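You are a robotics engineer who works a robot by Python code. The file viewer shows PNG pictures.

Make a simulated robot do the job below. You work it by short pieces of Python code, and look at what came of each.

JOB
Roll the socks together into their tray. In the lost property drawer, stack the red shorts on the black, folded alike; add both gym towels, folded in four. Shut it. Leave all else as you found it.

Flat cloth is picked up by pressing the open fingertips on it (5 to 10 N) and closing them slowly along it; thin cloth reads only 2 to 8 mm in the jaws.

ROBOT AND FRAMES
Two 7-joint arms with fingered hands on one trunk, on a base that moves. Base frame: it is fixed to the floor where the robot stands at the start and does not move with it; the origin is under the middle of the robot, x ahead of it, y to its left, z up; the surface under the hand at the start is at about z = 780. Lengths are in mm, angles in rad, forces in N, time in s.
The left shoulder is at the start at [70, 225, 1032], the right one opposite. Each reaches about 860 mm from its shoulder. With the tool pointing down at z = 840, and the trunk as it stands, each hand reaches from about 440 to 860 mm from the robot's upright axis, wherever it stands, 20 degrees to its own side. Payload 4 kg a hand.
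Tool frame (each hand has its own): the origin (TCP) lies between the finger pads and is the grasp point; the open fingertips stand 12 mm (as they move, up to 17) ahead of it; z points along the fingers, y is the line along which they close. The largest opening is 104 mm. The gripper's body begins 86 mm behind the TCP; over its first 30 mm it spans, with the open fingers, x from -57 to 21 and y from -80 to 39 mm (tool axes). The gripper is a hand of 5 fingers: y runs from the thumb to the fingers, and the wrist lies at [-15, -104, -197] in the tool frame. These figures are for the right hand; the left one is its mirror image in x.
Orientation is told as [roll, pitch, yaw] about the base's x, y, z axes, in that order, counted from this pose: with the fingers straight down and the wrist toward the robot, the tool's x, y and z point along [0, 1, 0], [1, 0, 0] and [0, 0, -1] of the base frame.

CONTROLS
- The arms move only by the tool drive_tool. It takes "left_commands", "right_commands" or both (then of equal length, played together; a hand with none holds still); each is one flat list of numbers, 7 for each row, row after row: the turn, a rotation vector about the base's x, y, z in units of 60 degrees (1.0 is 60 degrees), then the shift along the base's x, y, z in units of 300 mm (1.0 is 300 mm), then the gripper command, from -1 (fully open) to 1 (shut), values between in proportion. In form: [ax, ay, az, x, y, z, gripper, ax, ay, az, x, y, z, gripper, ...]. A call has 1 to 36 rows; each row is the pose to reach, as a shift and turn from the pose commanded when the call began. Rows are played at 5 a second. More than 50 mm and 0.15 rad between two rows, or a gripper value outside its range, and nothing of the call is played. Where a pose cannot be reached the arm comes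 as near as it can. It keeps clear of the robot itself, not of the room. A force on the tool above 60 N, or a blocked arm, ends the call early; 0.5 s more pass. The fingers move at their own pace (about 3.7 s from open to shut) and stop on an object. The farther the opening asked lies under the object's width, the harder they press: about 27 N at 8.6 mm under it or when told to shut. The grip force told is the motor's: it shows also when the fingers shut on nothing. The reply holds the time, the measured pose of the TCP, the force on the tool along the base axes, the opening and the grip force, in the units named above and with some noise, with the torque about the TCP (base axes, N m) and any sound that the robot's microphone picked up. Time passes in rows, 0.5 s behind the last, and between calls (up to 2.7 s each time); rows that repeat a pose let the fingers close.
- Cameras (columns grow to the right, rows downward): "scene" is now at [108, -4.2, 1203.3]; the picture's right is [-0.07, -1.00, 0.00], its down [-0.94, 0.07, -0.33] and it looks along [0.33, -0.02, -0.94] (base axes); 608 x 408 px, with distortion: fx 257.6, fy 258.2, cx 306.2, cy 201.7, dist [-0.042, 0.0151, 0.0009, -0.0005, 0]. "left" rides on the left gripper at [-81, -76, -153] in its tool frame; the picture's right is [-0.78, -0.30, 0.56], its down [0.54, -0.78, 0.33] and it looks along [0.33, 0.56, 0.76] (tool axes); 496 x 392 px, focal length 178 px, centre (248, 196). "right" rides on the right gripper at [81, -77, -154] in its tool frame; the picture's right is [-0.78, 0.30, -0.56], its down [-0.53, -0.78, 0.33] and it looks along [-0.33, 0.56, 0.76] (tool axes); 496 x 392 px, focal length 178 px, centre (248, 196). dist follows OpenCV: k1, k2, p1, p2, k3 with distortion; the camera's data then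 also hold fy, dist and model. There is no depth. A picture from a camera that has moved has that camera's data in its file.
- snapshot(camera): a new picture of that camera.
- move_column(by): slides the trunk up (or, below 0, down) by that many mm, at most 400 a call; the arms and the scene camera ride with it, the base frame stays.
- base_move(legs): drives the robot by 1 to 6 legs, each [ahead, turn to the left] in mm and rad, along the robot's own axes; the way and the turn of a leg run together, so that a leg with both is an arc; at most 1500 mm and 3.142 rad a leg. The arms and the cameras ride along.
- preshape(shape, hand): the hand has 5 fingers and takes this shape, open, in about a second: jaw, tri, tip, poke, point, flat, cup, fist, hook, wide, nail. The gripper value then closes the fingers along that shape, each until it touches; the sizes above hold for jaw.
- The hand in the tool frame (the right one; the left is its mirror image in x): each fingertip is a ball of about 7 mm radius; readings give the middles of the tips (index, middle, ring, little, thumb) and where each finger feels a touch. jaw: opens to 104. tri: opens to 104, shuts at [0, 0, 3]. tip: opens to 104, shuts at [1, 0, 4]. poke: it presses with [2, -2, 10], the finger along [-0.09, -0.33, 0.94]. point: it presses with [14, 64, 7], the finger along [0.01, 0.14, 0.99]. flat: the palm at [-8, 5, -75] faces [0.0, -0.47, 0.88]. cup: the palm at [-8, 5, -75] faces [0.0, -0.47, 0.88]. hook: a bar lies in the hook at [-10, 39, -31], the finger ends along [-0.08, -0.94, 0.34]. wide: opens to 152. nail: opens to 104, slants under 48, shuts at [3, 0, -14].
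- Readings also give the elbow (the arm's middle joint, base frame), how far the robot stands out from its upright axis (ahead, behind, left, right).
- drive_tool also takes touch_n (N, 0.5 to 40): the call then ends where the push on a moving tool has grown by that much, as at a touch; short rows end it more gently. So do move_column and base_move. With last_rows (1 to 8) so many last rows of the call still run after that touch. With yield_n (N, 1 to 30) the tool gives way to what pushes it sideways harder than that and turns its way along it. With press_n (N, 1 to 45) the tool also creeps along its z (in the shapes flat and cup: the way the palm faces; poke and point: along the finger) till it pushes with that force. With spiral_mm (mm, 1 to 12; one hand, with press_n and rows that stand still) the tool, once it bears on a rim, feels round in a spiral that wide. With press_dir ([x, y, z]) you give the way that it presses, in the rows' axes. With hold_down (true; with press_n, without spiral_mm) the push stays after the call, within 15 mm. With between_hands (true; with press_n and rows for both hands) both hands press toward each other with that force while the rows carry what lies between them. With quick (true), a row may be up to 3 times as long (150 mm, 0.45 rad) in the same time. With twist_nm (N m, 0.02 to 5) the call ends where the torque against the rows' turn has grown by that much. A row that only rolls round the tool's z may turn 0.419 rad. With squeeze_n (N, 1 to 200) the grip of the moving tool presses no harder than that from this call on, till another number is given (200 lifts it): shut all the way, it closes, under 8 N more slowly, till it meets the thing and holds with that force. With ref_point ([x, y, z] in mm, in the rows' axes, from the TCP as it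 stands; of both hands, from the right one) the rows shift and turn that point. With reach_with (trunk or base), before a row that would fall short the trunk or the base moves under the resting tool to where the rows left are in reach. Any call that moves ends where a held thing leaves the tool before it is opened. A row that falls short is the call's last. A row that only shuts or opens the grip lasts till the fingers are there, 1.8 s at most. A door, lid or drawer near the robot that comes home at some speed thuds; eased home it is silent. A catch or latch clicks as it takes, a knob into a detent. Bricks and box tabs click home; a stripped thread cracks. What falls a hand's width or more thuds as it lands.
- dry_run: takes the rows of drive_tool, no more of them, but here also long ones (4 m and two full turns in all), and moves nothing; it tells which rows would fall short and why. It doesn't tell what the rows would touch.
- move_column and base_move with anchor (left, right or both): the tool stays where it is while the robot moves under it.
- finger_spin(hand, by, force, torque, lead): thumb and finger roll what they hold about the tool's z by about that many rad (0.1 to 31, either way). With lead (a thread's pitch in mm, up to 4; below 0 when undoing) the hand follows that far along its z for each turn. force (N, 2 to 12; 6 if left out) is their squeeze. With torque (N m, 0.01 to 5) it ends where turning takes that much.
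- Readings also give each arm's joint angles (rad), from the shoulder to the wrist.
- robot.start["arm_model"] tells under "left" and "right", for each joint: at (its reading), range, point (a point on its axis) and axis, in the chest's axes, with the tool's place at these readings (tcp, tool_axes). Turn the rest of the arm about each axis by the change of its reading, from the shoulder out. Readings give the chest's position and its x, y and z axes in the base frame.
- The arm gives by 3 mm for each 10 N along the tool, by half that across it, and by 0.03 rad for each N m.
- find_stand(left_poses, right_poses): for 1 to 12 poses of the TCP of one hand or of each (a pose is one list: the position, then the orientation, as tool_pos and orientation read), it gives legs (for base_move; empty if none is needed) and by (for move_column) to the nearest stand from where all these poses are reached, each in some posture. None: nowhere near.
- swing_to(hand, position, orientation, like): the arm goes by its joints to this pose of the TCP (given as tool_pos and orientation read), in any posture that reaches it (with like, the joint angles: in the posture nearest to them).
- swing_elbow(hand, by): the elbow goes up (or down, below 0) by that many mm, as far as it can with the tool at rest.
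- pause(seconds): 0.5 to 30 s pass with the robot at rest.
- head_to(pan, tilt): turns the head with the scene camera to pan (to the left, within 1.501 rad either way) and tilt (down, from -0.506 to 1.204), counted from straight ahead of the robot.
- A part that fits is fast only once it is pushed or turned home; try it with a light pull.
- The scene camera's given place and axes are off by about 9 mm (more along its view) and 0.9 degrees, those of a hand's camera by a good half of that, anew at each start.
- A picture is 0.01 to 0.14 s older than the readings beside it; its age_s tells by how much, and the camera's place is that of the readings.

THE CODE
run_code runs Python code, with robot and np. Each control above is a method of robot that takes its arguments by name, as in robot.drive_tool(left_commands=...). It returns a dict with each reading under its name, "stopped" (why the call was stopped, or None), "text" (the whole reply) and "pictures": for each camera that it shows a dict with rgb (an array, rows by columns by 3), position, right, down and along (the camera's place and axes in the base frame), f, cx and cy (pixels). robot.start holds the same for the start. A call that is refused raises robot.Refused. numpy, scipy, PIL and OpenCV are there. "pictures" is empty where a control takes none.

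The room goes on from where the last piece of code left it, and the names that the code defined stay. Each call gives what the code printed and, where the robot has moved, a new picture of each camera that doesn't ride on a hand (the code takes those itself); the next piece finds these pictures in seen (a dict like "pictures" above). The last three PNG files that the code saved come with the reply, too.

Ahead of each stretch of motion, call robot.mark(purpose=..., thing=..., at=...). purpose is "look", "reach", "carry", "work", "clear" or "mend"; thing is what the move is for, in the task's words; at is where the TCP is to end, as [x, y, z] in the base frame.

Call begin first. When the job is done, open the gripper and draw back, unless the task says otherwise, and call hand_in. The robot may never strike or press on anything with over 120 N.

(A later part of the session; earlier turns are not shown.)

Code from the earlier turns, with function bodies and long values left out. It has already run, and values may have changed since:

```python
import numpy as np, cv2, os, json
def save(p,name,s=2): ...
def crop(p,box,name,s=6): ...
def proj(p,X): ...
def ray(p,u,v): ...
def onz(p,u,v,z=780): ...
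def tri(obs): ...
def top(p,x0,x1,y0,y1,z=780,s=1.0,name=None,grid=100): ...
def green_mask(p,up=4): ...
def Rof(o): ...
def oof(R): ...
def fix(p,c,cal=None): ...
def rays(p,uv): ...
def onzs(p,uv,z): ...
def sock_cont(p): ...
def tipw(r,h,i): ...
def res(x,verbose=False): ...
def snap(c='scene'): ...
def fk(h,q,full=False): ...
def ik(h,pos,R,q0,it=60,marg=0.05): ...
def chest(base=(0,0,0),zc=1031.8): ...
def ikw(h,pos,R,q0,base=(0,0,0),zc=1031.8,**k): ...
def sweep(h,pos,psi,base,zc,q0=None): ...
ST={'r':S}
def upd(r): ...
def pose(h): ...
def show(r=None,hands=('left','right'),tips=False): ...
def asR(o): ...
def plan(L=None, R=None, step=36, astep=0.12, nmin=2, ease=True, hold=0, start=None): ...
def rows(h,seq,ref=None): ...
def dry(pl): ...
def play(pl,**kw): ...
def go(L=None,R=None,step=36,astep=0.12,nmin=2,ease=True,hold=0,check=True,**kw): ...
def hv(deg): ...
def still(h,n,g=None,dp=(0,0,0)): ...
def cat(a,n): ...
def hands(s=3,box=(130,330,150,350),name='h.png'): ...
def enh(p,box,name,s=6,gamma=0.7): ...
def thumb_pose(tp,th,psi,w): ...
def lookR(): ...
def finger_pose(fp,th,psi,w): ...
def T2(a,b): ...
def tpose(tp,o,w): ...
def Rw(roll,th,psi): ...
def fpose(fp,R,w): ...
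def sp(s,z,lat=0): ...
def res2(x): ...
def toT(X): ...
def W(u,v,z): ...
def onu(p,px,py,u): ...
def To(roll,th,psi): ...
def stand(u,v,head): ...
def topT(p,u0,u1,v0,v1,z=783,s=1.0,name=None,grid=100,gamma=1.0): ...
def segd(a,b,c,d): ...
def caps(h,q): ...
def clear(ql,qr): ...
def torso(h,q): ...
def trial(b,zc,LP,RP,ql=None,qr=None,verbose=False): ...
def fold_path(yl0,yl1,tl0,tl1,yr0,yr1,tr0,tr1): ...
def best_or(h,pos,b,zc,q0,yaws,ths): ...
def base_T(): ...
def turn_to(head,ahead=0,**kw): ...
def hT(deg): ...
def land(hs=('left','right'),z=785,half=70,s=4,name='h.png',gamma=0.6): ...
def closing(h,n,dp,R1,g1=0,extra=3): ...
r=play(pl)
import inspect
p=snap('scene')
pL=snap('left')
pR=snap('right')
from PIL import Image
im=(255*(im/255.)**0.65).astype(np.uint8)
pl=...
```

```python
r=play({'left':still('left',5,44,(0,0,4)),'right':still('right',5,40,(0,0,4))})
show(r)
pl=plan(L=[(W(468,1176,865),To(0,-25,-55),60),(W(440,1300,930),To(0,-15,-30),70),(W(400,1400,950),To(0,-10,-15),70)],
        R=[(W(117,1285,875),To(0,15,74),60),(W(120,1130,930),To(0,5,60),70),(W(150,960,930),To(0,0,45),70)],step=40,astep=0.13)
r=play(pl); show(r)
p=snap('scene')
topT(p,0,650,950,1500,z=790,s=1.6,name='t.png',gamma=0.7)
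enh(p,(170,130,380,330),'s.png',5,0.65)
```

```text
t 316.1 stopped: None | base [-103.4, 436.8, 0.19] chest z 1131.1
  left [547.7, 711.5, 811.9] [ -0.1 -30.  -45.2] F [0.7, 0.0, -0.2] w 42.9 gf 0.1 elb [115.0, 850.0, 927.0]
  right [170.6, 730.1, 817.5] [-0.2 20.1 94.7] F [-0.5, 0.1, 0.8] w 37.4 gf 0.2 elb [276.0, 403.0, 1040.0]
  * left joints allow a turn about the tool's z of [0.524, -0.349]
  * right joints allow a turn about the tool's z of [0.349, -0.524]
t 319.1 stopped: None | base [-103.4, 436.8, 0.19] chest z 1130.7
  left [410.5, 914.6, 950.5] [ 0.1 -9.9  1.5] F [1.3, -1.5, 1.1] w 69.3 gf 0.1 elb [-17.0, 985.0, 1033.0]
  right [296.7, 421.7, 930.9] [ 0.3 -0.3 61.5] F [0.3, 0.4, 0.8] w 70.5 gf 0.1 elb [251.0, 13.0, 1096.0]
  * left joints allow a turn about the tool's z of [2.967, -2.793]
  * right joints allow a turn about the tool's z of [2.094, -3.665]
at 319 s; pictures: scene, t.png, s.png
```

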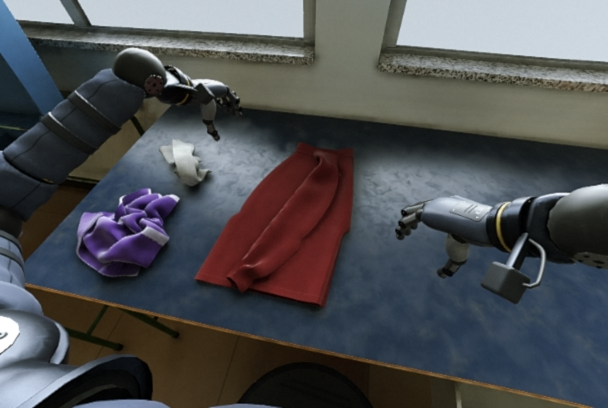

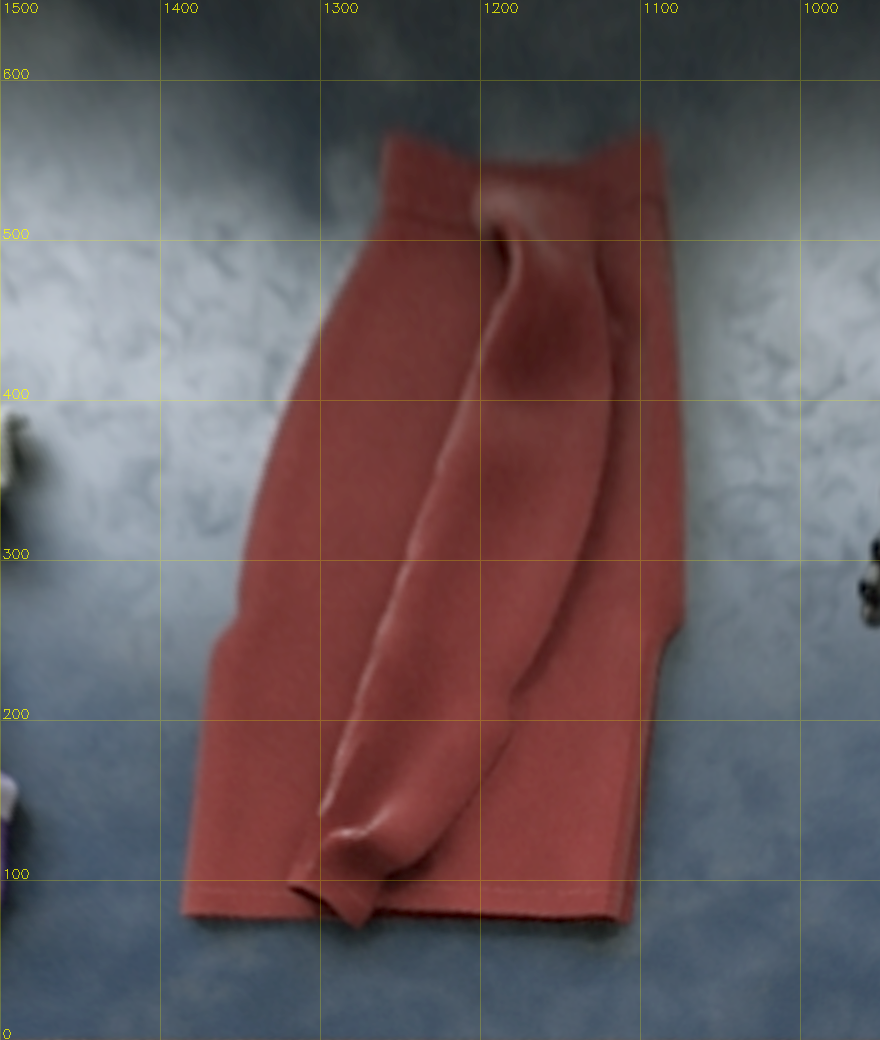

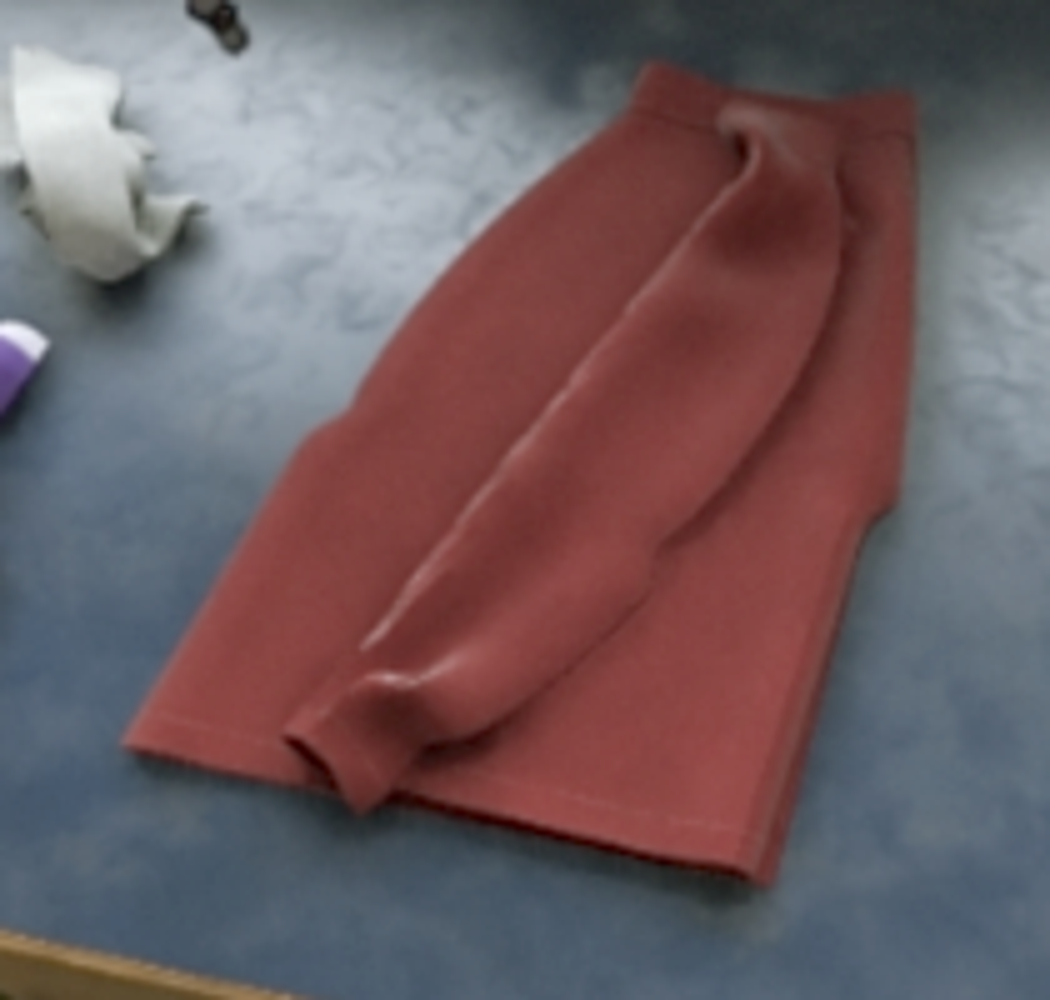

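```python
pL=snap('left'); pR=snap('right'); pS=snap('scene')
def two(pa,pb,name='h.png',s=2,g=0.65):
    im=np.concatenate([pa['rgb'],pb['rgb']],1)
    im=(255*(im/255.)**g).astype(np.uint8)
    Image.fromarray(im).resize((im.shape[1]*s,im.shape[0]*s),Image.LANCZOS).save(name)
two(pL,pR)
topT(pR,0,650,950,1500,z=790,s=1.6,name='t.png',gamma=0.7)
topT(pL,0,650,950,1500,z=790,s=1.6,name='t2.png',gamma=0.7)
```

```text
at 319 s; pictures: h.png, t.png, t2.png
```

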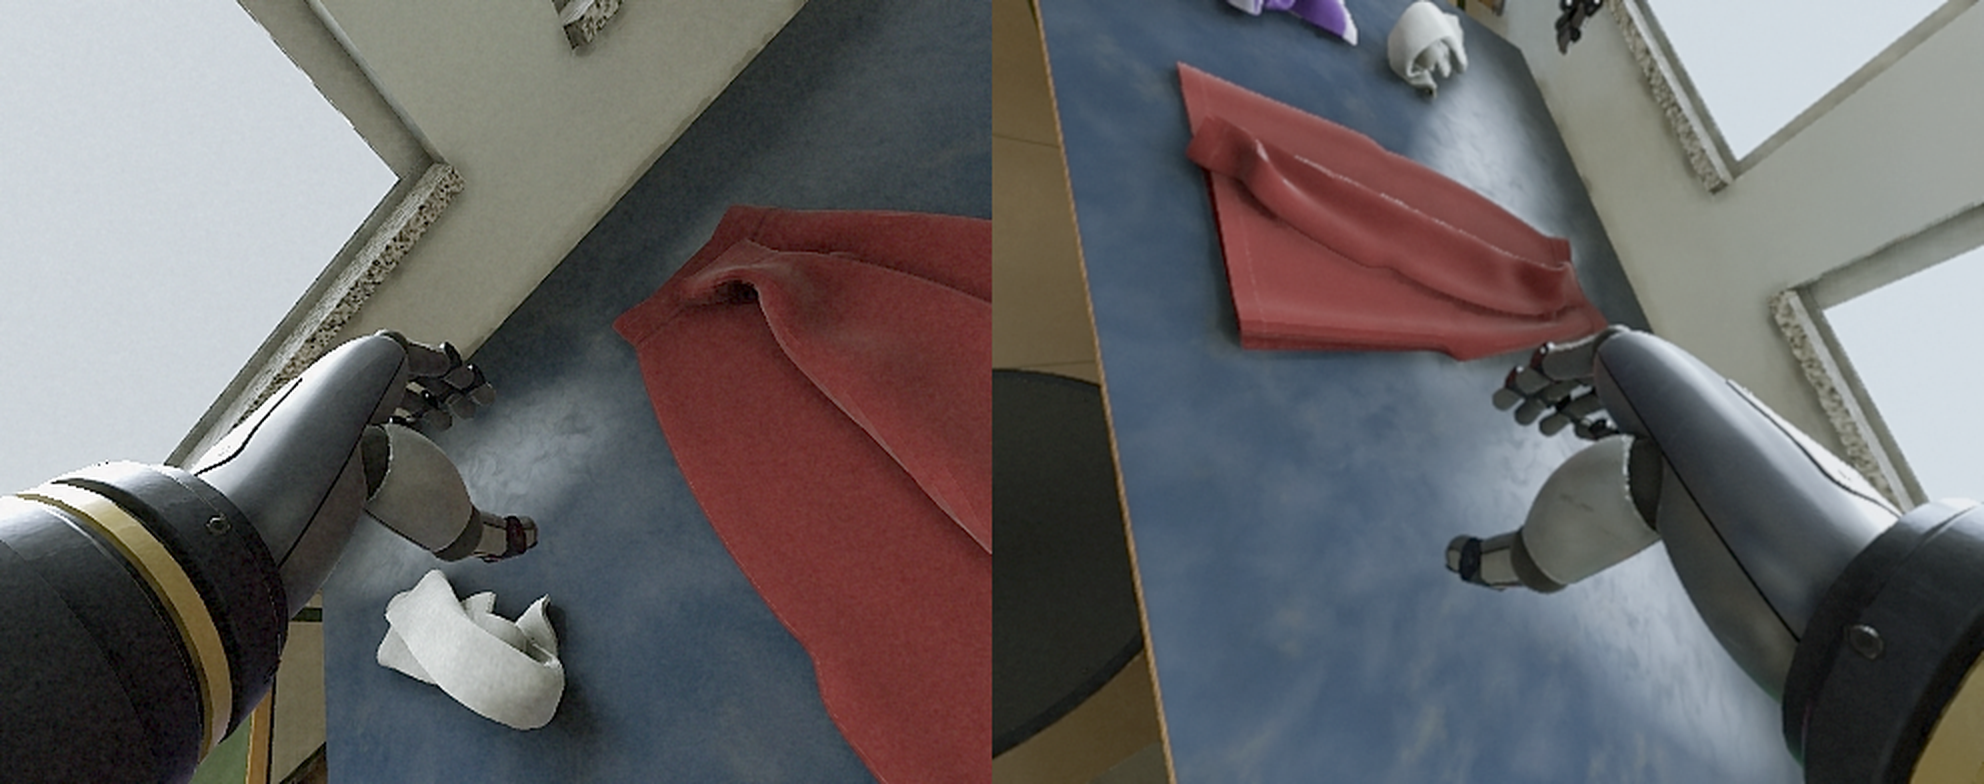

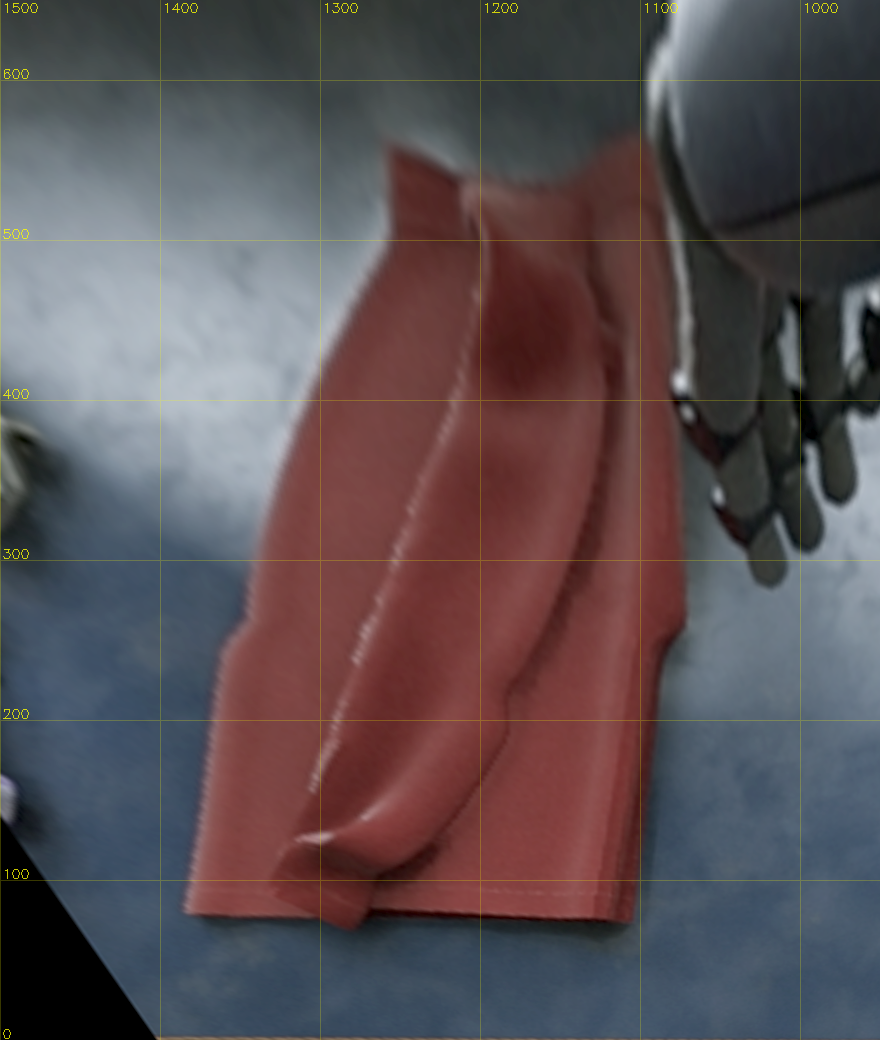

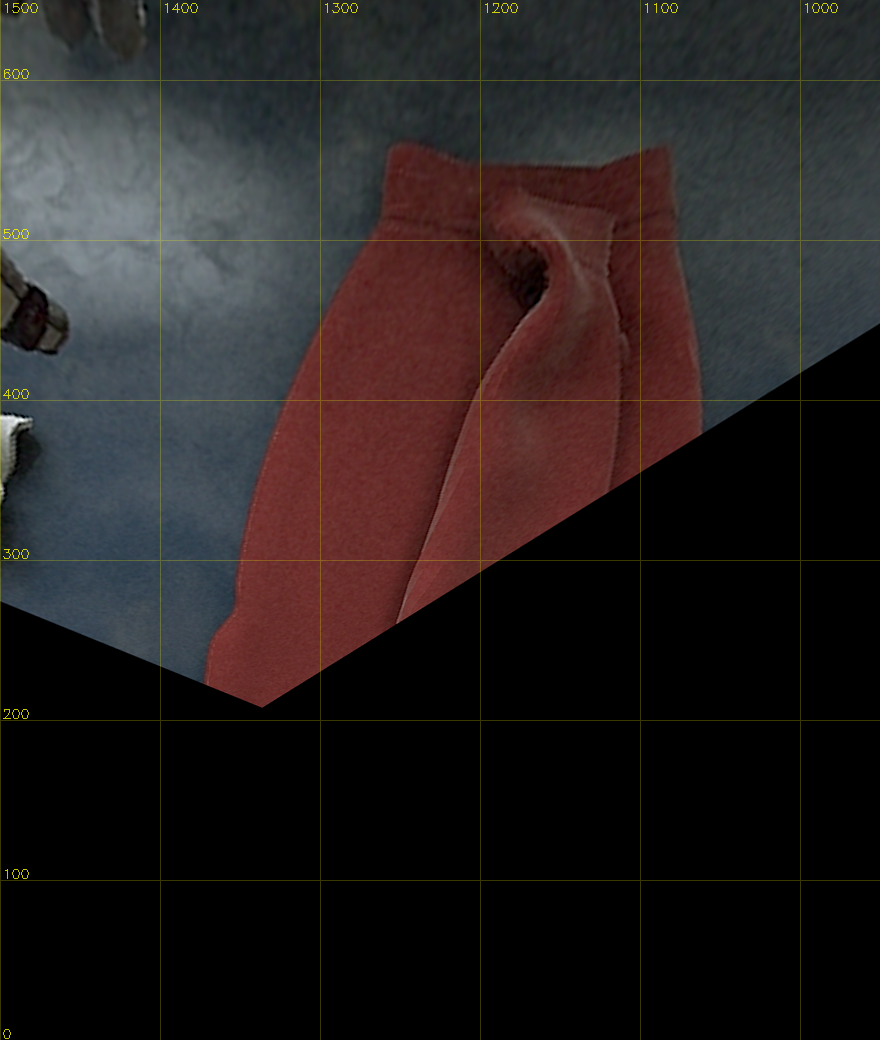

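```python
def triT(obs,z=790):
    A=np.zeros((3,3)); b=np.zeros(3); L=[]
    for p,u,v in obs:
        o=np.array(p['position'],float); d=W(u,v,z)-o; d/=np.linalg.norm(d)
        M=np.eye(3)-np.outer(d,d); A+=M; b+=M@o; L.append((o,M))
    X=np.linalg.solve(A,b)
    return np.round(toT(X),1),[round(float(np.linalg.norm(M@(X-o))),1) for o,M in L]
for n,o in dict(hemc=[(pS,70,1276),(pR,69,1280)],hemfold=[(pS,97,1320),(pR,93,1331)],notch=[(pS,210,1184),(pR,212,1186)],
   waistc=[(pS,528,1127),(pL,515,1117),(pR,525,1131)],archhem=[(pS,130,1288),(pR,126,1305)],archw=[(pS,490,1178),(pL,478,1158),(pR,490,1196)],
   lowhem=[(pS,79,1386),(pR,80,1384)],inhem=[(pS,74,1106),(pR,74,1105)],wfold=[(pS,566,1088),(pL,559,1083),(pR,566,1098)],wl=[(pS,566,1259),(pL,559,1257),(pR,560,1258)],
   edge400=[(pS,400,1118),(pL,400,1112),(pR,400,1123)],fold300=[(pS,300,1247),(pL,300,1243),(pR,300,1253)]).items():
    print(n,triT(o))
print([np.round(toT(np.array(p['position']))) for p in (pS,pL,pR)])
enh(pR,(80,20,330,200),'h.png',6,0.65)
enh(pL,(290,80,496,280),'h2.png',5,0.55)
```

```text
hemc (array([  68.5, 1274.3,  795.3]), [0.0, 0.0])
hemfold (array([  91.3, 1314.1,  804.1]), [0.8, 0.8])
notch (array([ 209.4, 1183.6,  792.8]), [0.8, 0.8])
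waistc (array([ 507.5, 1125.6,  802.7]), [3.8, 2.0, 2.0])
archhem (array([ 120.4, 1280.5,  811.8]), [0.7, 0.7])
archw (array([ 457.5, 1175.7,  816.6]), [2.7, 2.5, 5.2])
lowhem (array([  80.1, 1387.4,  787.4]), [0.3, 0.3])
inhem (array([  74.4, 1105.9,  788.2]), [0.2, 0.2])
wfold (array([ 549.1, 1091.4,  801.1]), [3.4, 0.7, 2.7])
wl (array([ 559.2, 1257.5,  792. ]), [2.8, 1.5, 1.3])
edge400 (array([ 394.9, 1118.6,  796.4]), [0.9, 2.5, 2.4])
fold300 (array([ 297. , 1246.1,  795.5]), [0.9, 2.8, 2.4])
[array([ -84., 1111., 1317.]), array([ 272., 1341., 1099.]), array([  41.,  970., 1083.])]
at 319 s; pictures: h.png, h2.png
```

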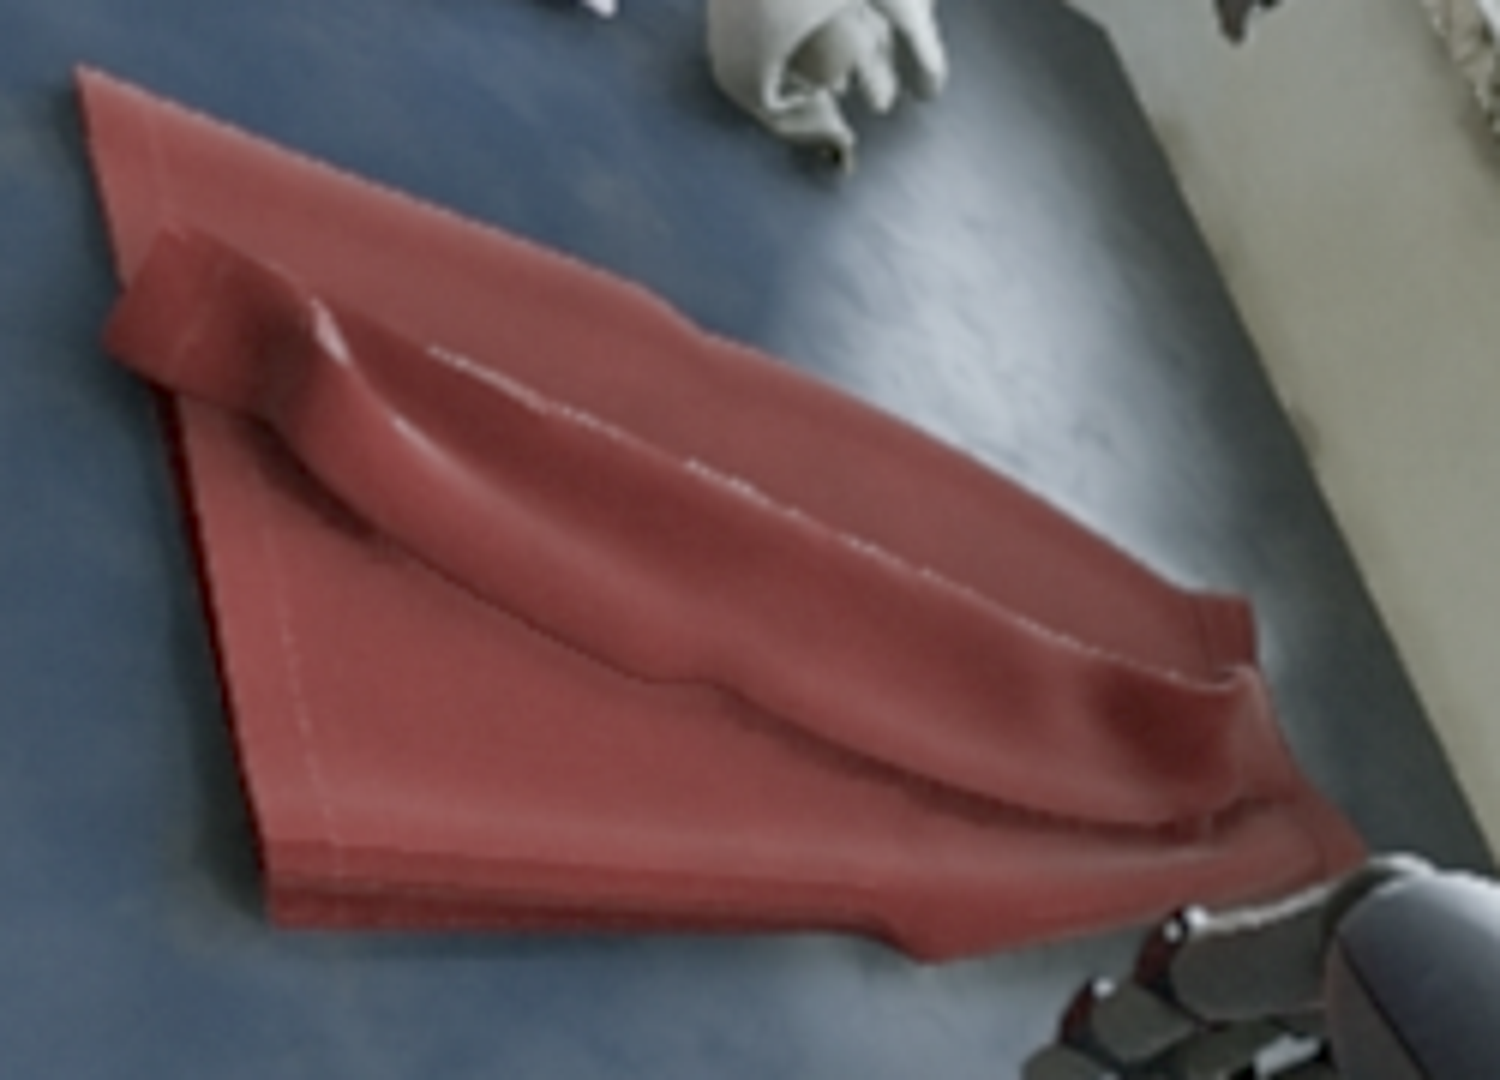

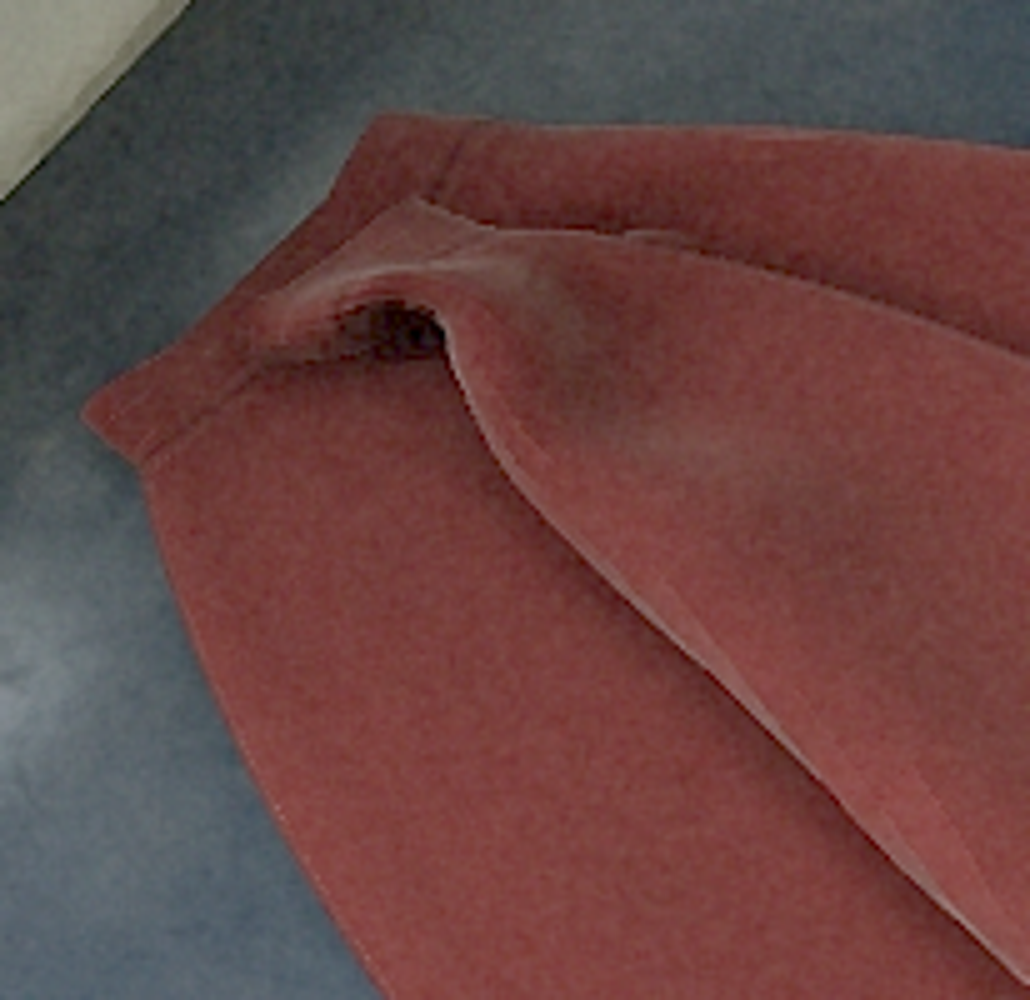

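```python
o=To(0,-35,72)
x=tpose(W(108,1220,797),o,50); print(x, type(o), o)
robot.mark(purpose="reach",thing="folded-back flap of the red shorts",at=[float(a) for a in (x[0] if isinstance(x,tuple) else x)])
def TP(u,v,z,o,w):
    x=tpose(W(u,v,z),o,w)
    return x if isinstance(x,tuple) else (x,o,w)
pl=plan(R=[TP(100,1150,845,To(0,-28,68),52),TP(106,1216,800,o,50)],step=40,astep=0.13)
print(dry(pl))
```

```text
(array([183.08804924, 684.11578458, 817.68911429]), array([[-0.99970874,  0.019769  ,  0.01384241],
       [ 0.0241335 ,  0.81891346,  0.57340938],
       [ 0.        ,  0.57357644, -0.81915204]]), 50) <class 'numpy.ndarray'> [[-0.99970874  0.019769    0.01384241]
 [ 0.0241335   0.81891346  0.57340938]
 [ 0.          0.57357644 -0.81915204]]
(True, 10, ['every row is in reach'])
at 319 s; pictures: scene
```

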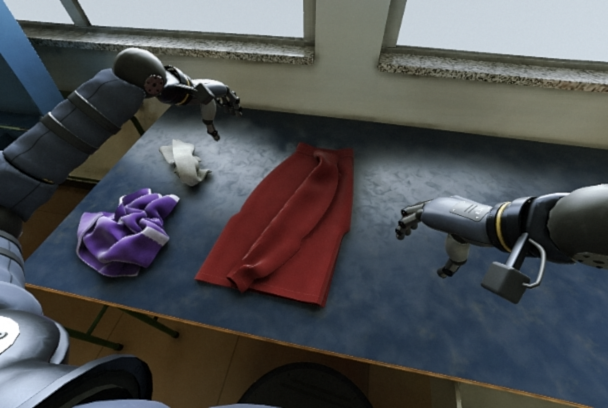

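```python
r=play(pl); show(r,('right',),tips=True)
def tipsT(h,r=None):
    r=r or ST['r']
    return [np.round(toT(tipw(r,h,i)),1).tolist() for i in range(5)]
print(tipsT('right'))
pR=snap('right'); enh(pR,(140,130,360,350),'h.png',5,0.65)
pS=snap('scene'); enh(pS,(170,170,380,330),'s.png',5,0.65)
```

```text
t 321.5 stopped: None | base [-103.4, 436.8, 0.19] chest z 1130.2
  right [181.8, 680.5, 820.6] [  0.  -35.   88.7] F [-0.3, -1.4, 2.4] w 50.2 gf 0.0 elb [248.0, 176.0, 911.0]
    tips [[6.5, 32.1, 3.6], [-11.2, 33.2, 4.1], [-26.9, 32.9, 0.0], [-43.0, 35.2, -11.5], [-0.7, -32.7, 2.6]] q [0.799, 0.374, -1.536, 2.028, 0.262, -0.466, 0.581]
  * right joints allow a turn about the tool's z of [1.396, -2.094]
[[116.1, 1269.8, 836.1], [133.3, 1265.5, 836.3], [147.4, 1258.2, 839.5], [161.3, 1248.8, 850.2], [106.4, 1216.6, 799.7]]
at 321 s; pictures: scene, h.png, s.png
```

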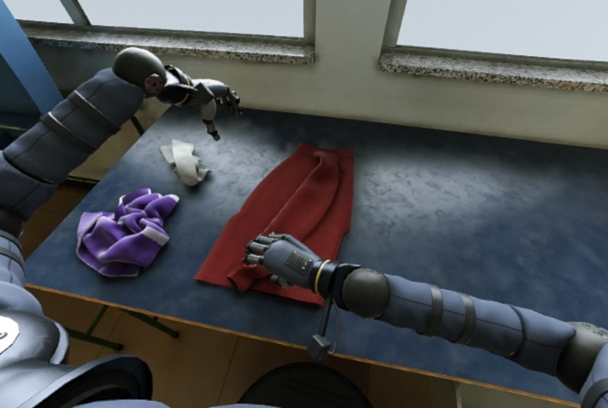

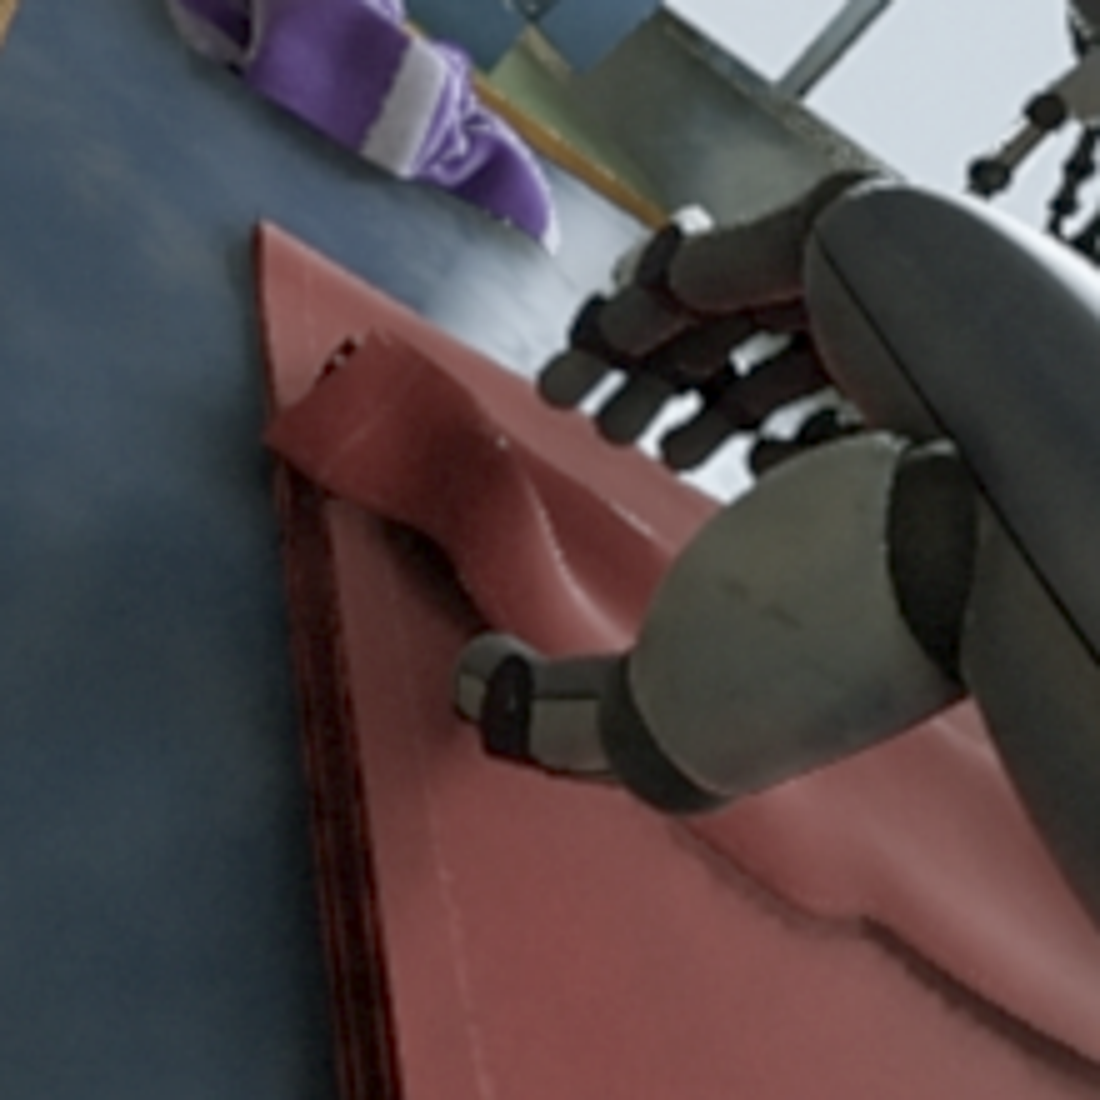

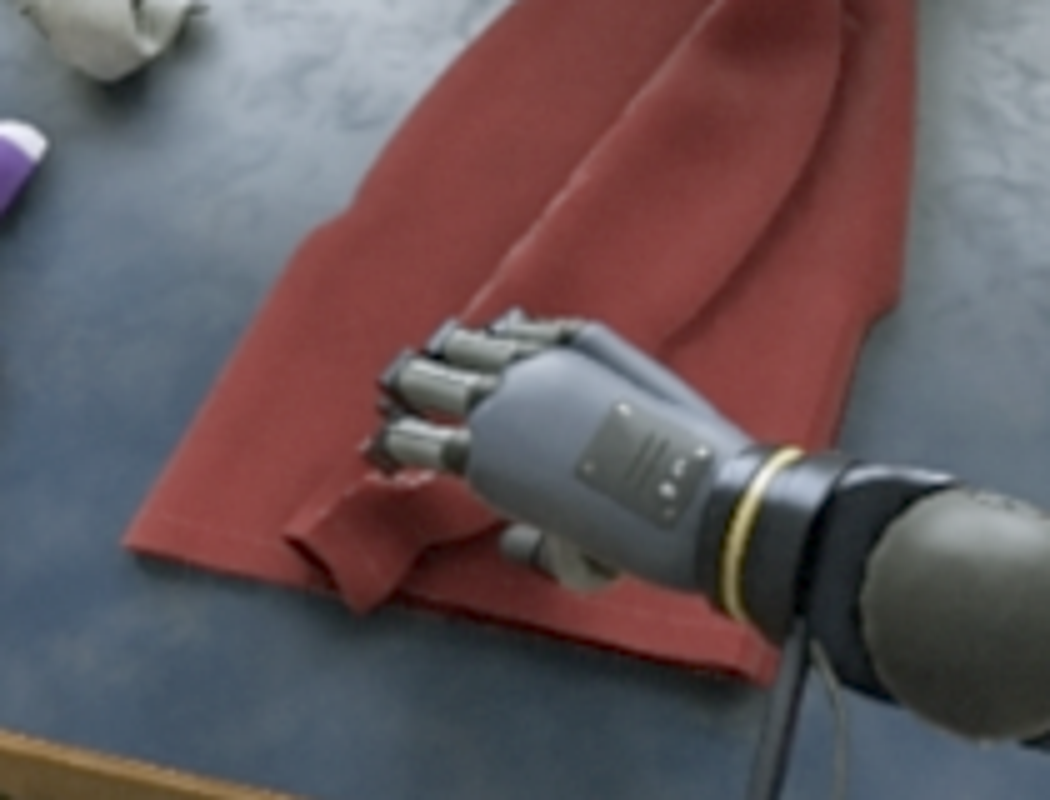

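```python
print(np.round(toT(np.array(pR['position']))))
Cs=np.array([-84,1111,1317.])
def along(px,py,zs,box=(140,130),s=5,p=None):
    p=p or pR
    out=[]
    for z in zs:
        X=toT(onz(p,box[0]+px/s-0.5+0.0,box[1]+py/s-0.5,z))
        k=(790-Cs[2])/(X[2]-Cs[2]); Y=Cs+k*(X-Cs)
        out.append((z,np.round(X[:2]).tolist(),np.round(Y[:2]).tolist()))
    return out
for n,px,py in [('corner',265,445),('e1',330,490),('e2',400,520),('e3',440,545),('e4',460,585),('e5',490,625),('stitch',440,880),('hemtop',370,880),('hembot',315,880),('notch',860,918),('e300',1090,1060)]:
    print(n,along(px,py,(782,786,790,794,798,802,806)))
```

```text
[ -11. 1131.  905.]
corner [(782, [76.0, 1290.0], [74.0, 1288.0]), (786, [73.0, 1285.0], [72.0, 1284.0]), (790, [70.0, 1280.0], [70.0, 1280.0]), (794, [67.0, 1275.0], [69.0, 1276.0]), (798, [65.0, 1270.0], [67.0, 1272.0]), (802, [62.0, 1264.0], [65.0, 1268.0]), (806, [59.0, 1259.0], [64.0, 1264.0])]
e1 [(782, [92.0, 1282.0], [90.0, 1279.0]), (786, [89.0, 1277.0], [88.0, 1276.0]), (790, [86.0, 1272.0], [86.0, 1272.0]), (794, [82.0, 1267.0], [84.0, 1268.0]), (798, [79.0, 1262.0], [82.0, 1264.0]), (802, [76.0, 1257.0], [79.0, 1261.0]), (806, [72.0, 1252.0], [77.0, 1257.0])]
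e2 [(782, [112.0, 1279.0], [109.0, 1276.0]), (786, [108.0, 1274.0], [107.0, 1273.0]), (790, [104.0, 1269.0], [104.0, 1269.0]), (794, [100.0, 1264.0], [102.0, 1266.0]), (798, [96.0, 1260.0], [99.0, 1262.0]), (802, [92.0, 1255.0], [96.0, 1258.0]), (806, [88.0, 1250.0], [94.0, 1254.0])]
e3 [(782, [124.0, 1274.0], [120.0, 1272.0]), (786, [119.0, 1269.0], [118.0, 1268.0]), (790, [115.0, 1265.0], [115.0, 1265.0]), (794, [111.0, 1260.0], [112.0, 1261.0]), (798, [106.0, 1256.0], [109.0, 1258.0]), (802, [102.0, 1251.0], [106.0, 1254.0]), (806, [97.0, 1246.0], [103.0, 1250.0])]
e4 [(782, [126.0, 1262.0], [123.0, 1260.0]), (786, [122.0, 1258.0], [120.0, 1257.0]), (790, [118.0, 1254.0], [118.0, 1254.0]), (794, [113.0, 1249.0], [115.0, 1251.0]), (798, [109.0, 1245.0], [112.0, 1247.0]), (802, [104.0, 1241.0], [109.0, 1244.0]), (806, [100.0, 1237.0], [106.0, 1241.0])]
e5 [(782, [133.0, 1252.0], [129.0, 1250.0]), (786, [128.0, 1248.0], [126.0, 1247.0]), (790, [123.0, 1244.0], [123.0, 1244.0]), (794, [119.0, 1240.0], [120.0, 1241.0]), (798, [114.0, 1236.0], [117.0, 1238.0]), (802, [109.0, 1232.0], [114.0, 1235.0]), (806, [105.0, 1228.0], [111.0, 1232.0])]
stitch [(782, [101.0, 1194.0], [98.0, 1192.0]), (786, [97.0, 1192.0], [96.0, 1191.0]), (790, [93.0, 1189.0], [93.0, 1189.0]), (794, [90.0, 1187.0], [91.0, 1188.0]), (798, [86.0, 1185.0], [89.0, 1187.0]), (802, [83.0, 1183.0], [86.0, 1185.0]), (806, [79.0, 1181.0], [84.0, 1184.0])]
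hemtop [(782, [86.0, 1193.0], [84.0, 1192.0]), (786, [83.0, 1191.0], [82.0, 1191.0]), (790, [80.0, 1189.0], [80.0, 1189.0]), (794, [77.0, 1187.0], [78.0, 1188.0]), (798, [74.0, 1185.0], [76.0, 1186.0]), (802, [71.0, 1183.0], [74.0, 1185.0]), (806, [67.0, 1181.0], [72.0, 1183.0])]
hembot [(782, [76.0, 1193.0], [74.0, 1192.0]), (786, [73.0, 1191.0], [72.0, 1191.0]), (790, [71.0, 1189.0], [71.0, 1189.0]), (794, [68.0, 1187.0], [69.0, 1188.0]), (798, [65.0, 1185.0], [67.0, 1186.0]), (802, [62.0, 1183.0], [65.0, 1185.0]), (806, [59.0, 1181.0], [64.0, 1183.0])]
notch [(782, [233.0, 1185.0], [228.0, 1184.0]), (786, [225.0, 1184.0], [222.0, 1183.0]), (790, [217.0, 1182.0], [217.0, 1182.0]), (794, [209.0, 1180.0], [211.0, 1181.0]), (798, [201.0, 1178.0], [205.0, 1179.0]), (802, [193.0, 1177.0], [200.0, 1178.0]), (806, [185.0, 1175.0], [194.0, 1177.0])]
e300 [(782, [315.0, 1148.0], [309.0, 1148.0]), (786, [305.0, 1148.0], [302.0, 1147.0]), (790, [294.0, 1147.0], [294.0, 1147.0]), (794, [284.0, 1146.0], [286.0, 1147.0]), (798, [273.0, 1146.0], [279.0, 1146.0]), (802, [262.0, 1145.0], [271.0, 1146.0]), (806, [252.0, 1145.0], [262.0, 1146.0])]
at 321 s; pictures: none, as the robot has not moved
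```

```python
robot.mark(purpose="reach",thing="folded-back flap of the red shorts",at=[float(a) for a in TP(280,1166,803,o,50)[0]])
o=To(0,-35,70)
pl=plan(R=[TP(108,1224,797.5,o,50),TP(118,1246,797.5,o,50),TP(150,1228,800,o,50),TP(197,1205,802,o,50),TP(250,1181,803,o,50),TP(282,1167,803,o,50)],step=13,astep=0.13)
print(dry(pl))
r=play(pl); show(r,('right',)); print(tipsT('right'))
pR=snap('right'); enh(pR,(140,130,360,350),'h.png',5,0.65)
pS=snap('scene'); enh(pS,(170,130,380,330),'s.png',5,0.65)
```

```text
(True, 18, ['every row is in reach'])
t 325.5 stopped: None | base [-103.4, 436.8, 0.19] chest z 1131.1
  right [367.4, 682.5, 823.9] [  0.  -35.   86.4] F [-0.5, -1.1, 2.1] w 50.2 gf 0.1 elb [323.0, 198.0, 1039.0]
  * right joints allow a turn about the tool's z of [1.571, -2.618]
[[295.6, 1218.6, 839.4], [312.7, 1213.6, 839.6], [326.5, 1205.7, 842.8], [340.0, 1195.7, 853.5], [283.9, 1165.7, 803.0]]
at 326 s; pictures: scene, h.png, s.png
```

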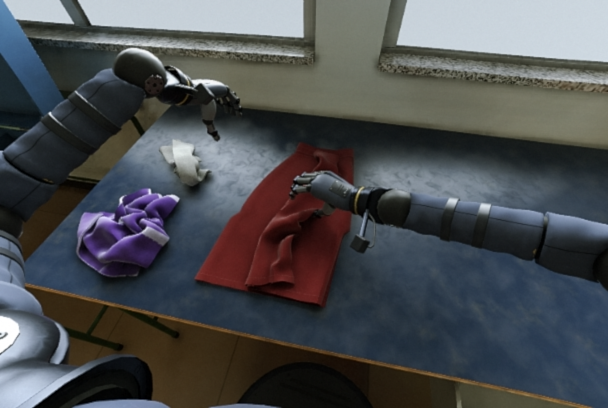

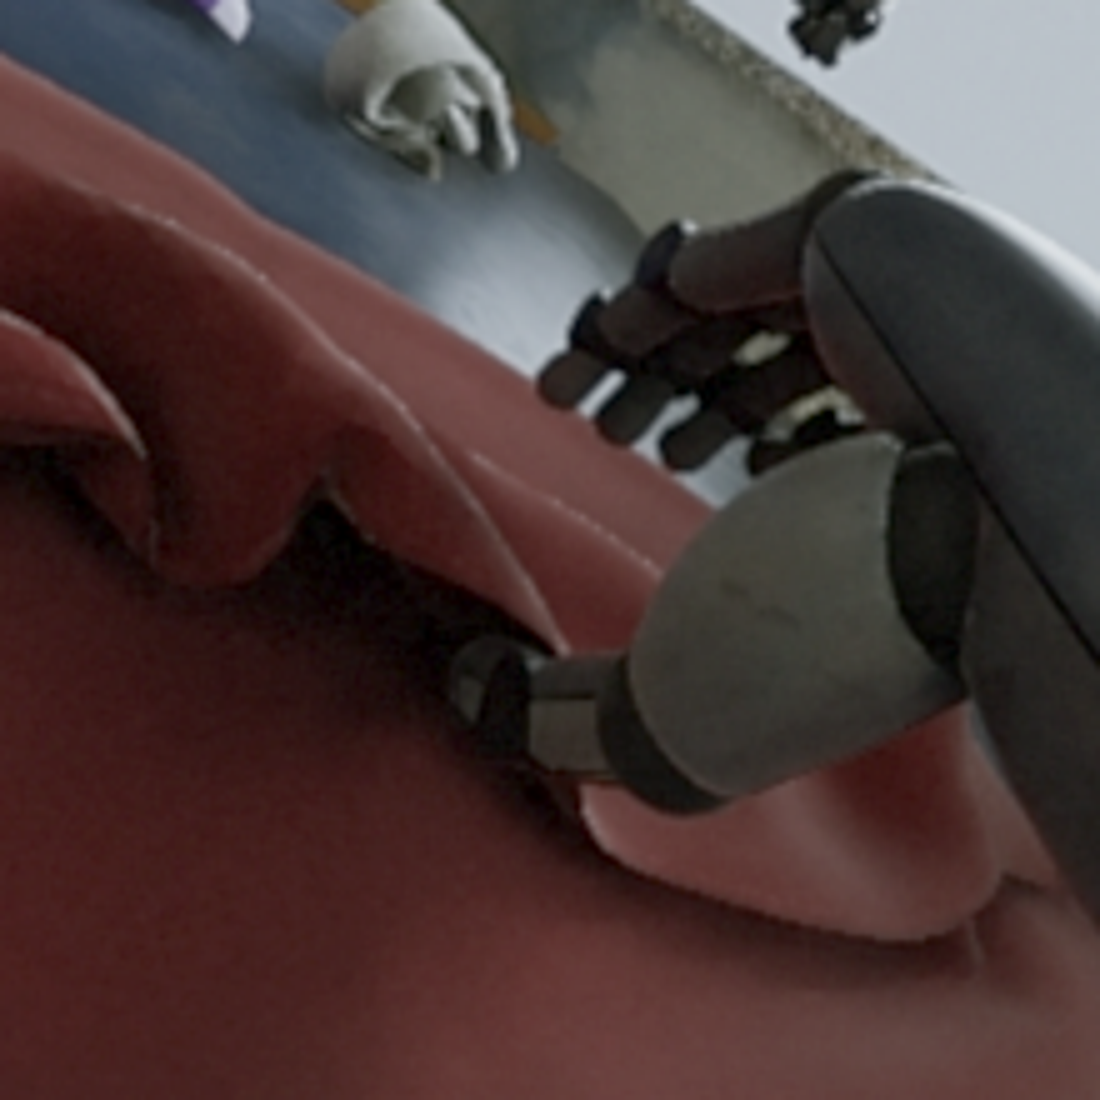

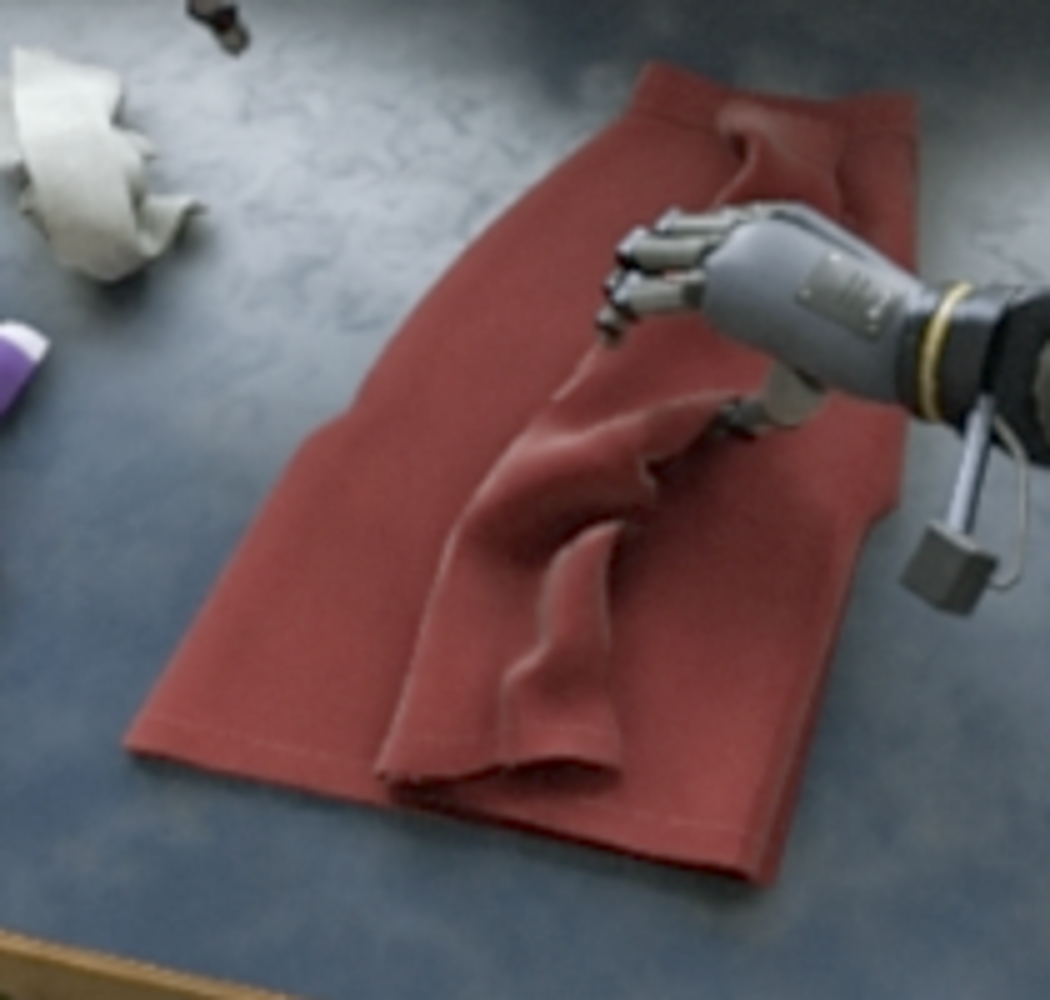

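```python
robot.mark(purpose="work",thing="turn the flap of the red shorts outward",at=[float(a) for a in W(326,1324,808)])
o=To(0,-35,70)
seq=[TP(284,1166,804,o,w) for w in (45,40,34,28,23,17,12,6)]
seq+= [(seq[-1][0],o,0)]*3
r=play({'right':seq},squeeze_n=12); show(r,('right',),tips=True)
pR=snap('right'); enh(pR,(140,130,360,350),'h.png',4,0.65)
if r['right']['opening']>2 if isinstance(r.get('right'),dict) and 'opening' in r['right'] else True:
    pass
```

```text
t 328.5 stopped: None | base [-103.4, 436.8, 0.19] chest z 1131.1
  right [366.1, 664.6, 811.6] [  0.  -35.   86.9] F [-1.1, 1.8, 2.7] w 4.9 gf 12.1 elb [320.0, 184.0, 1035.0]
    tips [[5.7, 9.2, 3.9], [-10.2, 7.1, 2.8], [-27.0, 5.5, 0.4], [-43.5, 7.6, -12.4], [0.6, -4.9, 1.1]] q [1.278, 0.391, -1.855, 1.566, 0.625, 0.087, 0.637]
  * left_mean force [0.22, -1.47, 1.66]
  * right_mean force [-1.0, 1.9, 2.73]
  * right joints allow a turn about the tool's z of [1.745, -2.967]
at 328 s; pictures: scene, h.png
```

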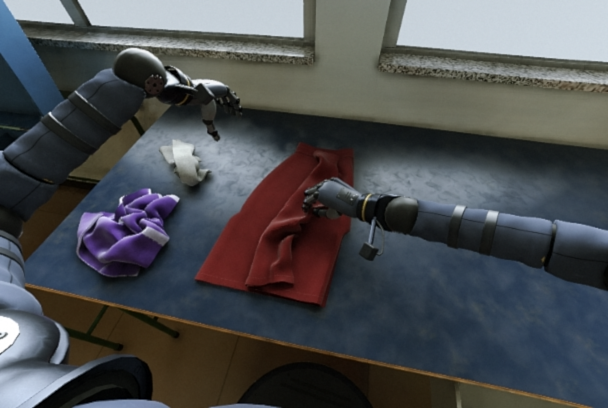

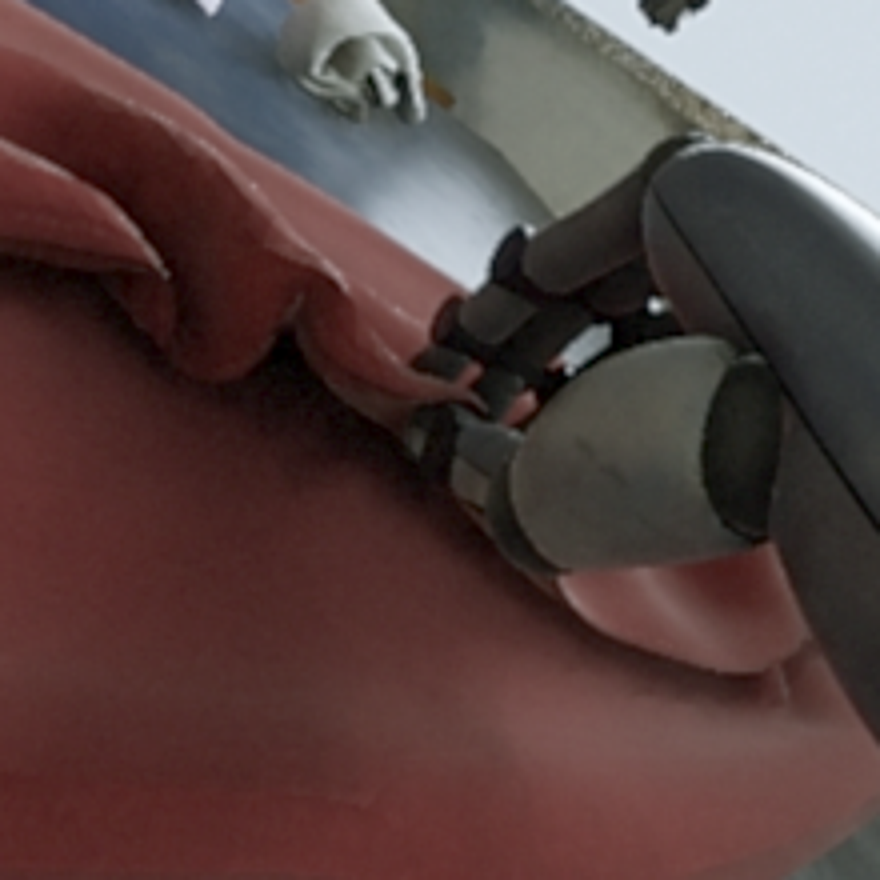

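```python
pl=plan(R=[(W(290,1190,848),To(0,-25,70),0),(W(303,1245,868),To(0,-8,70),0),(W(318,1296,848),To(0,6,70),0),(W(324,1316,818),To(0,12,70),0)],step=22,astep=0.1)
print(dry(pl))
r=play(pl); show(r,('right',))
pR=snap('right'); pL=snap('left'); two(pL,pR)
pS=snap('scene'); enh(pS,(170,130,380,330),'s.png',5,0.65)
```

```text
(False, 11, ['right hand would fall short: row 10, 11 (row 10: joint 2 at its end (1 is at the shoulder); short by 19.0 mm and 0.052 rad; no clear posture reaches the last pose from here; it does with the base 100.0 mm ahead and 0.0 to the left and the trunk moved by -150.0; it does with the tool turned by [0.175, -0.192, 0.035] rad about the base axes; with reach_with the robot looks for a place from which the rows are in reach)'])
t 331.8 stopped: None | base [-103.4, 436.8, 0.19] chest z 1130.8
  right [362.1, 796.6, 842.4] [ 0.1  7.4 86.7] F [-2.1, -1.5, 0.2] w 2.0 gf 12.2 elb [273.0, 426.0, 1087.0]
  * right hand out of reach, approached as far as the arm can row 10 (row 10: joint 2 at its end (1 is at the shoulder); short by 19.0 mm and 0.052 rad)
  * right joints allow a turn about the tool's z of [0.349, 0.0]
at 332 s; pictures: scene, h.png, s.png
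```

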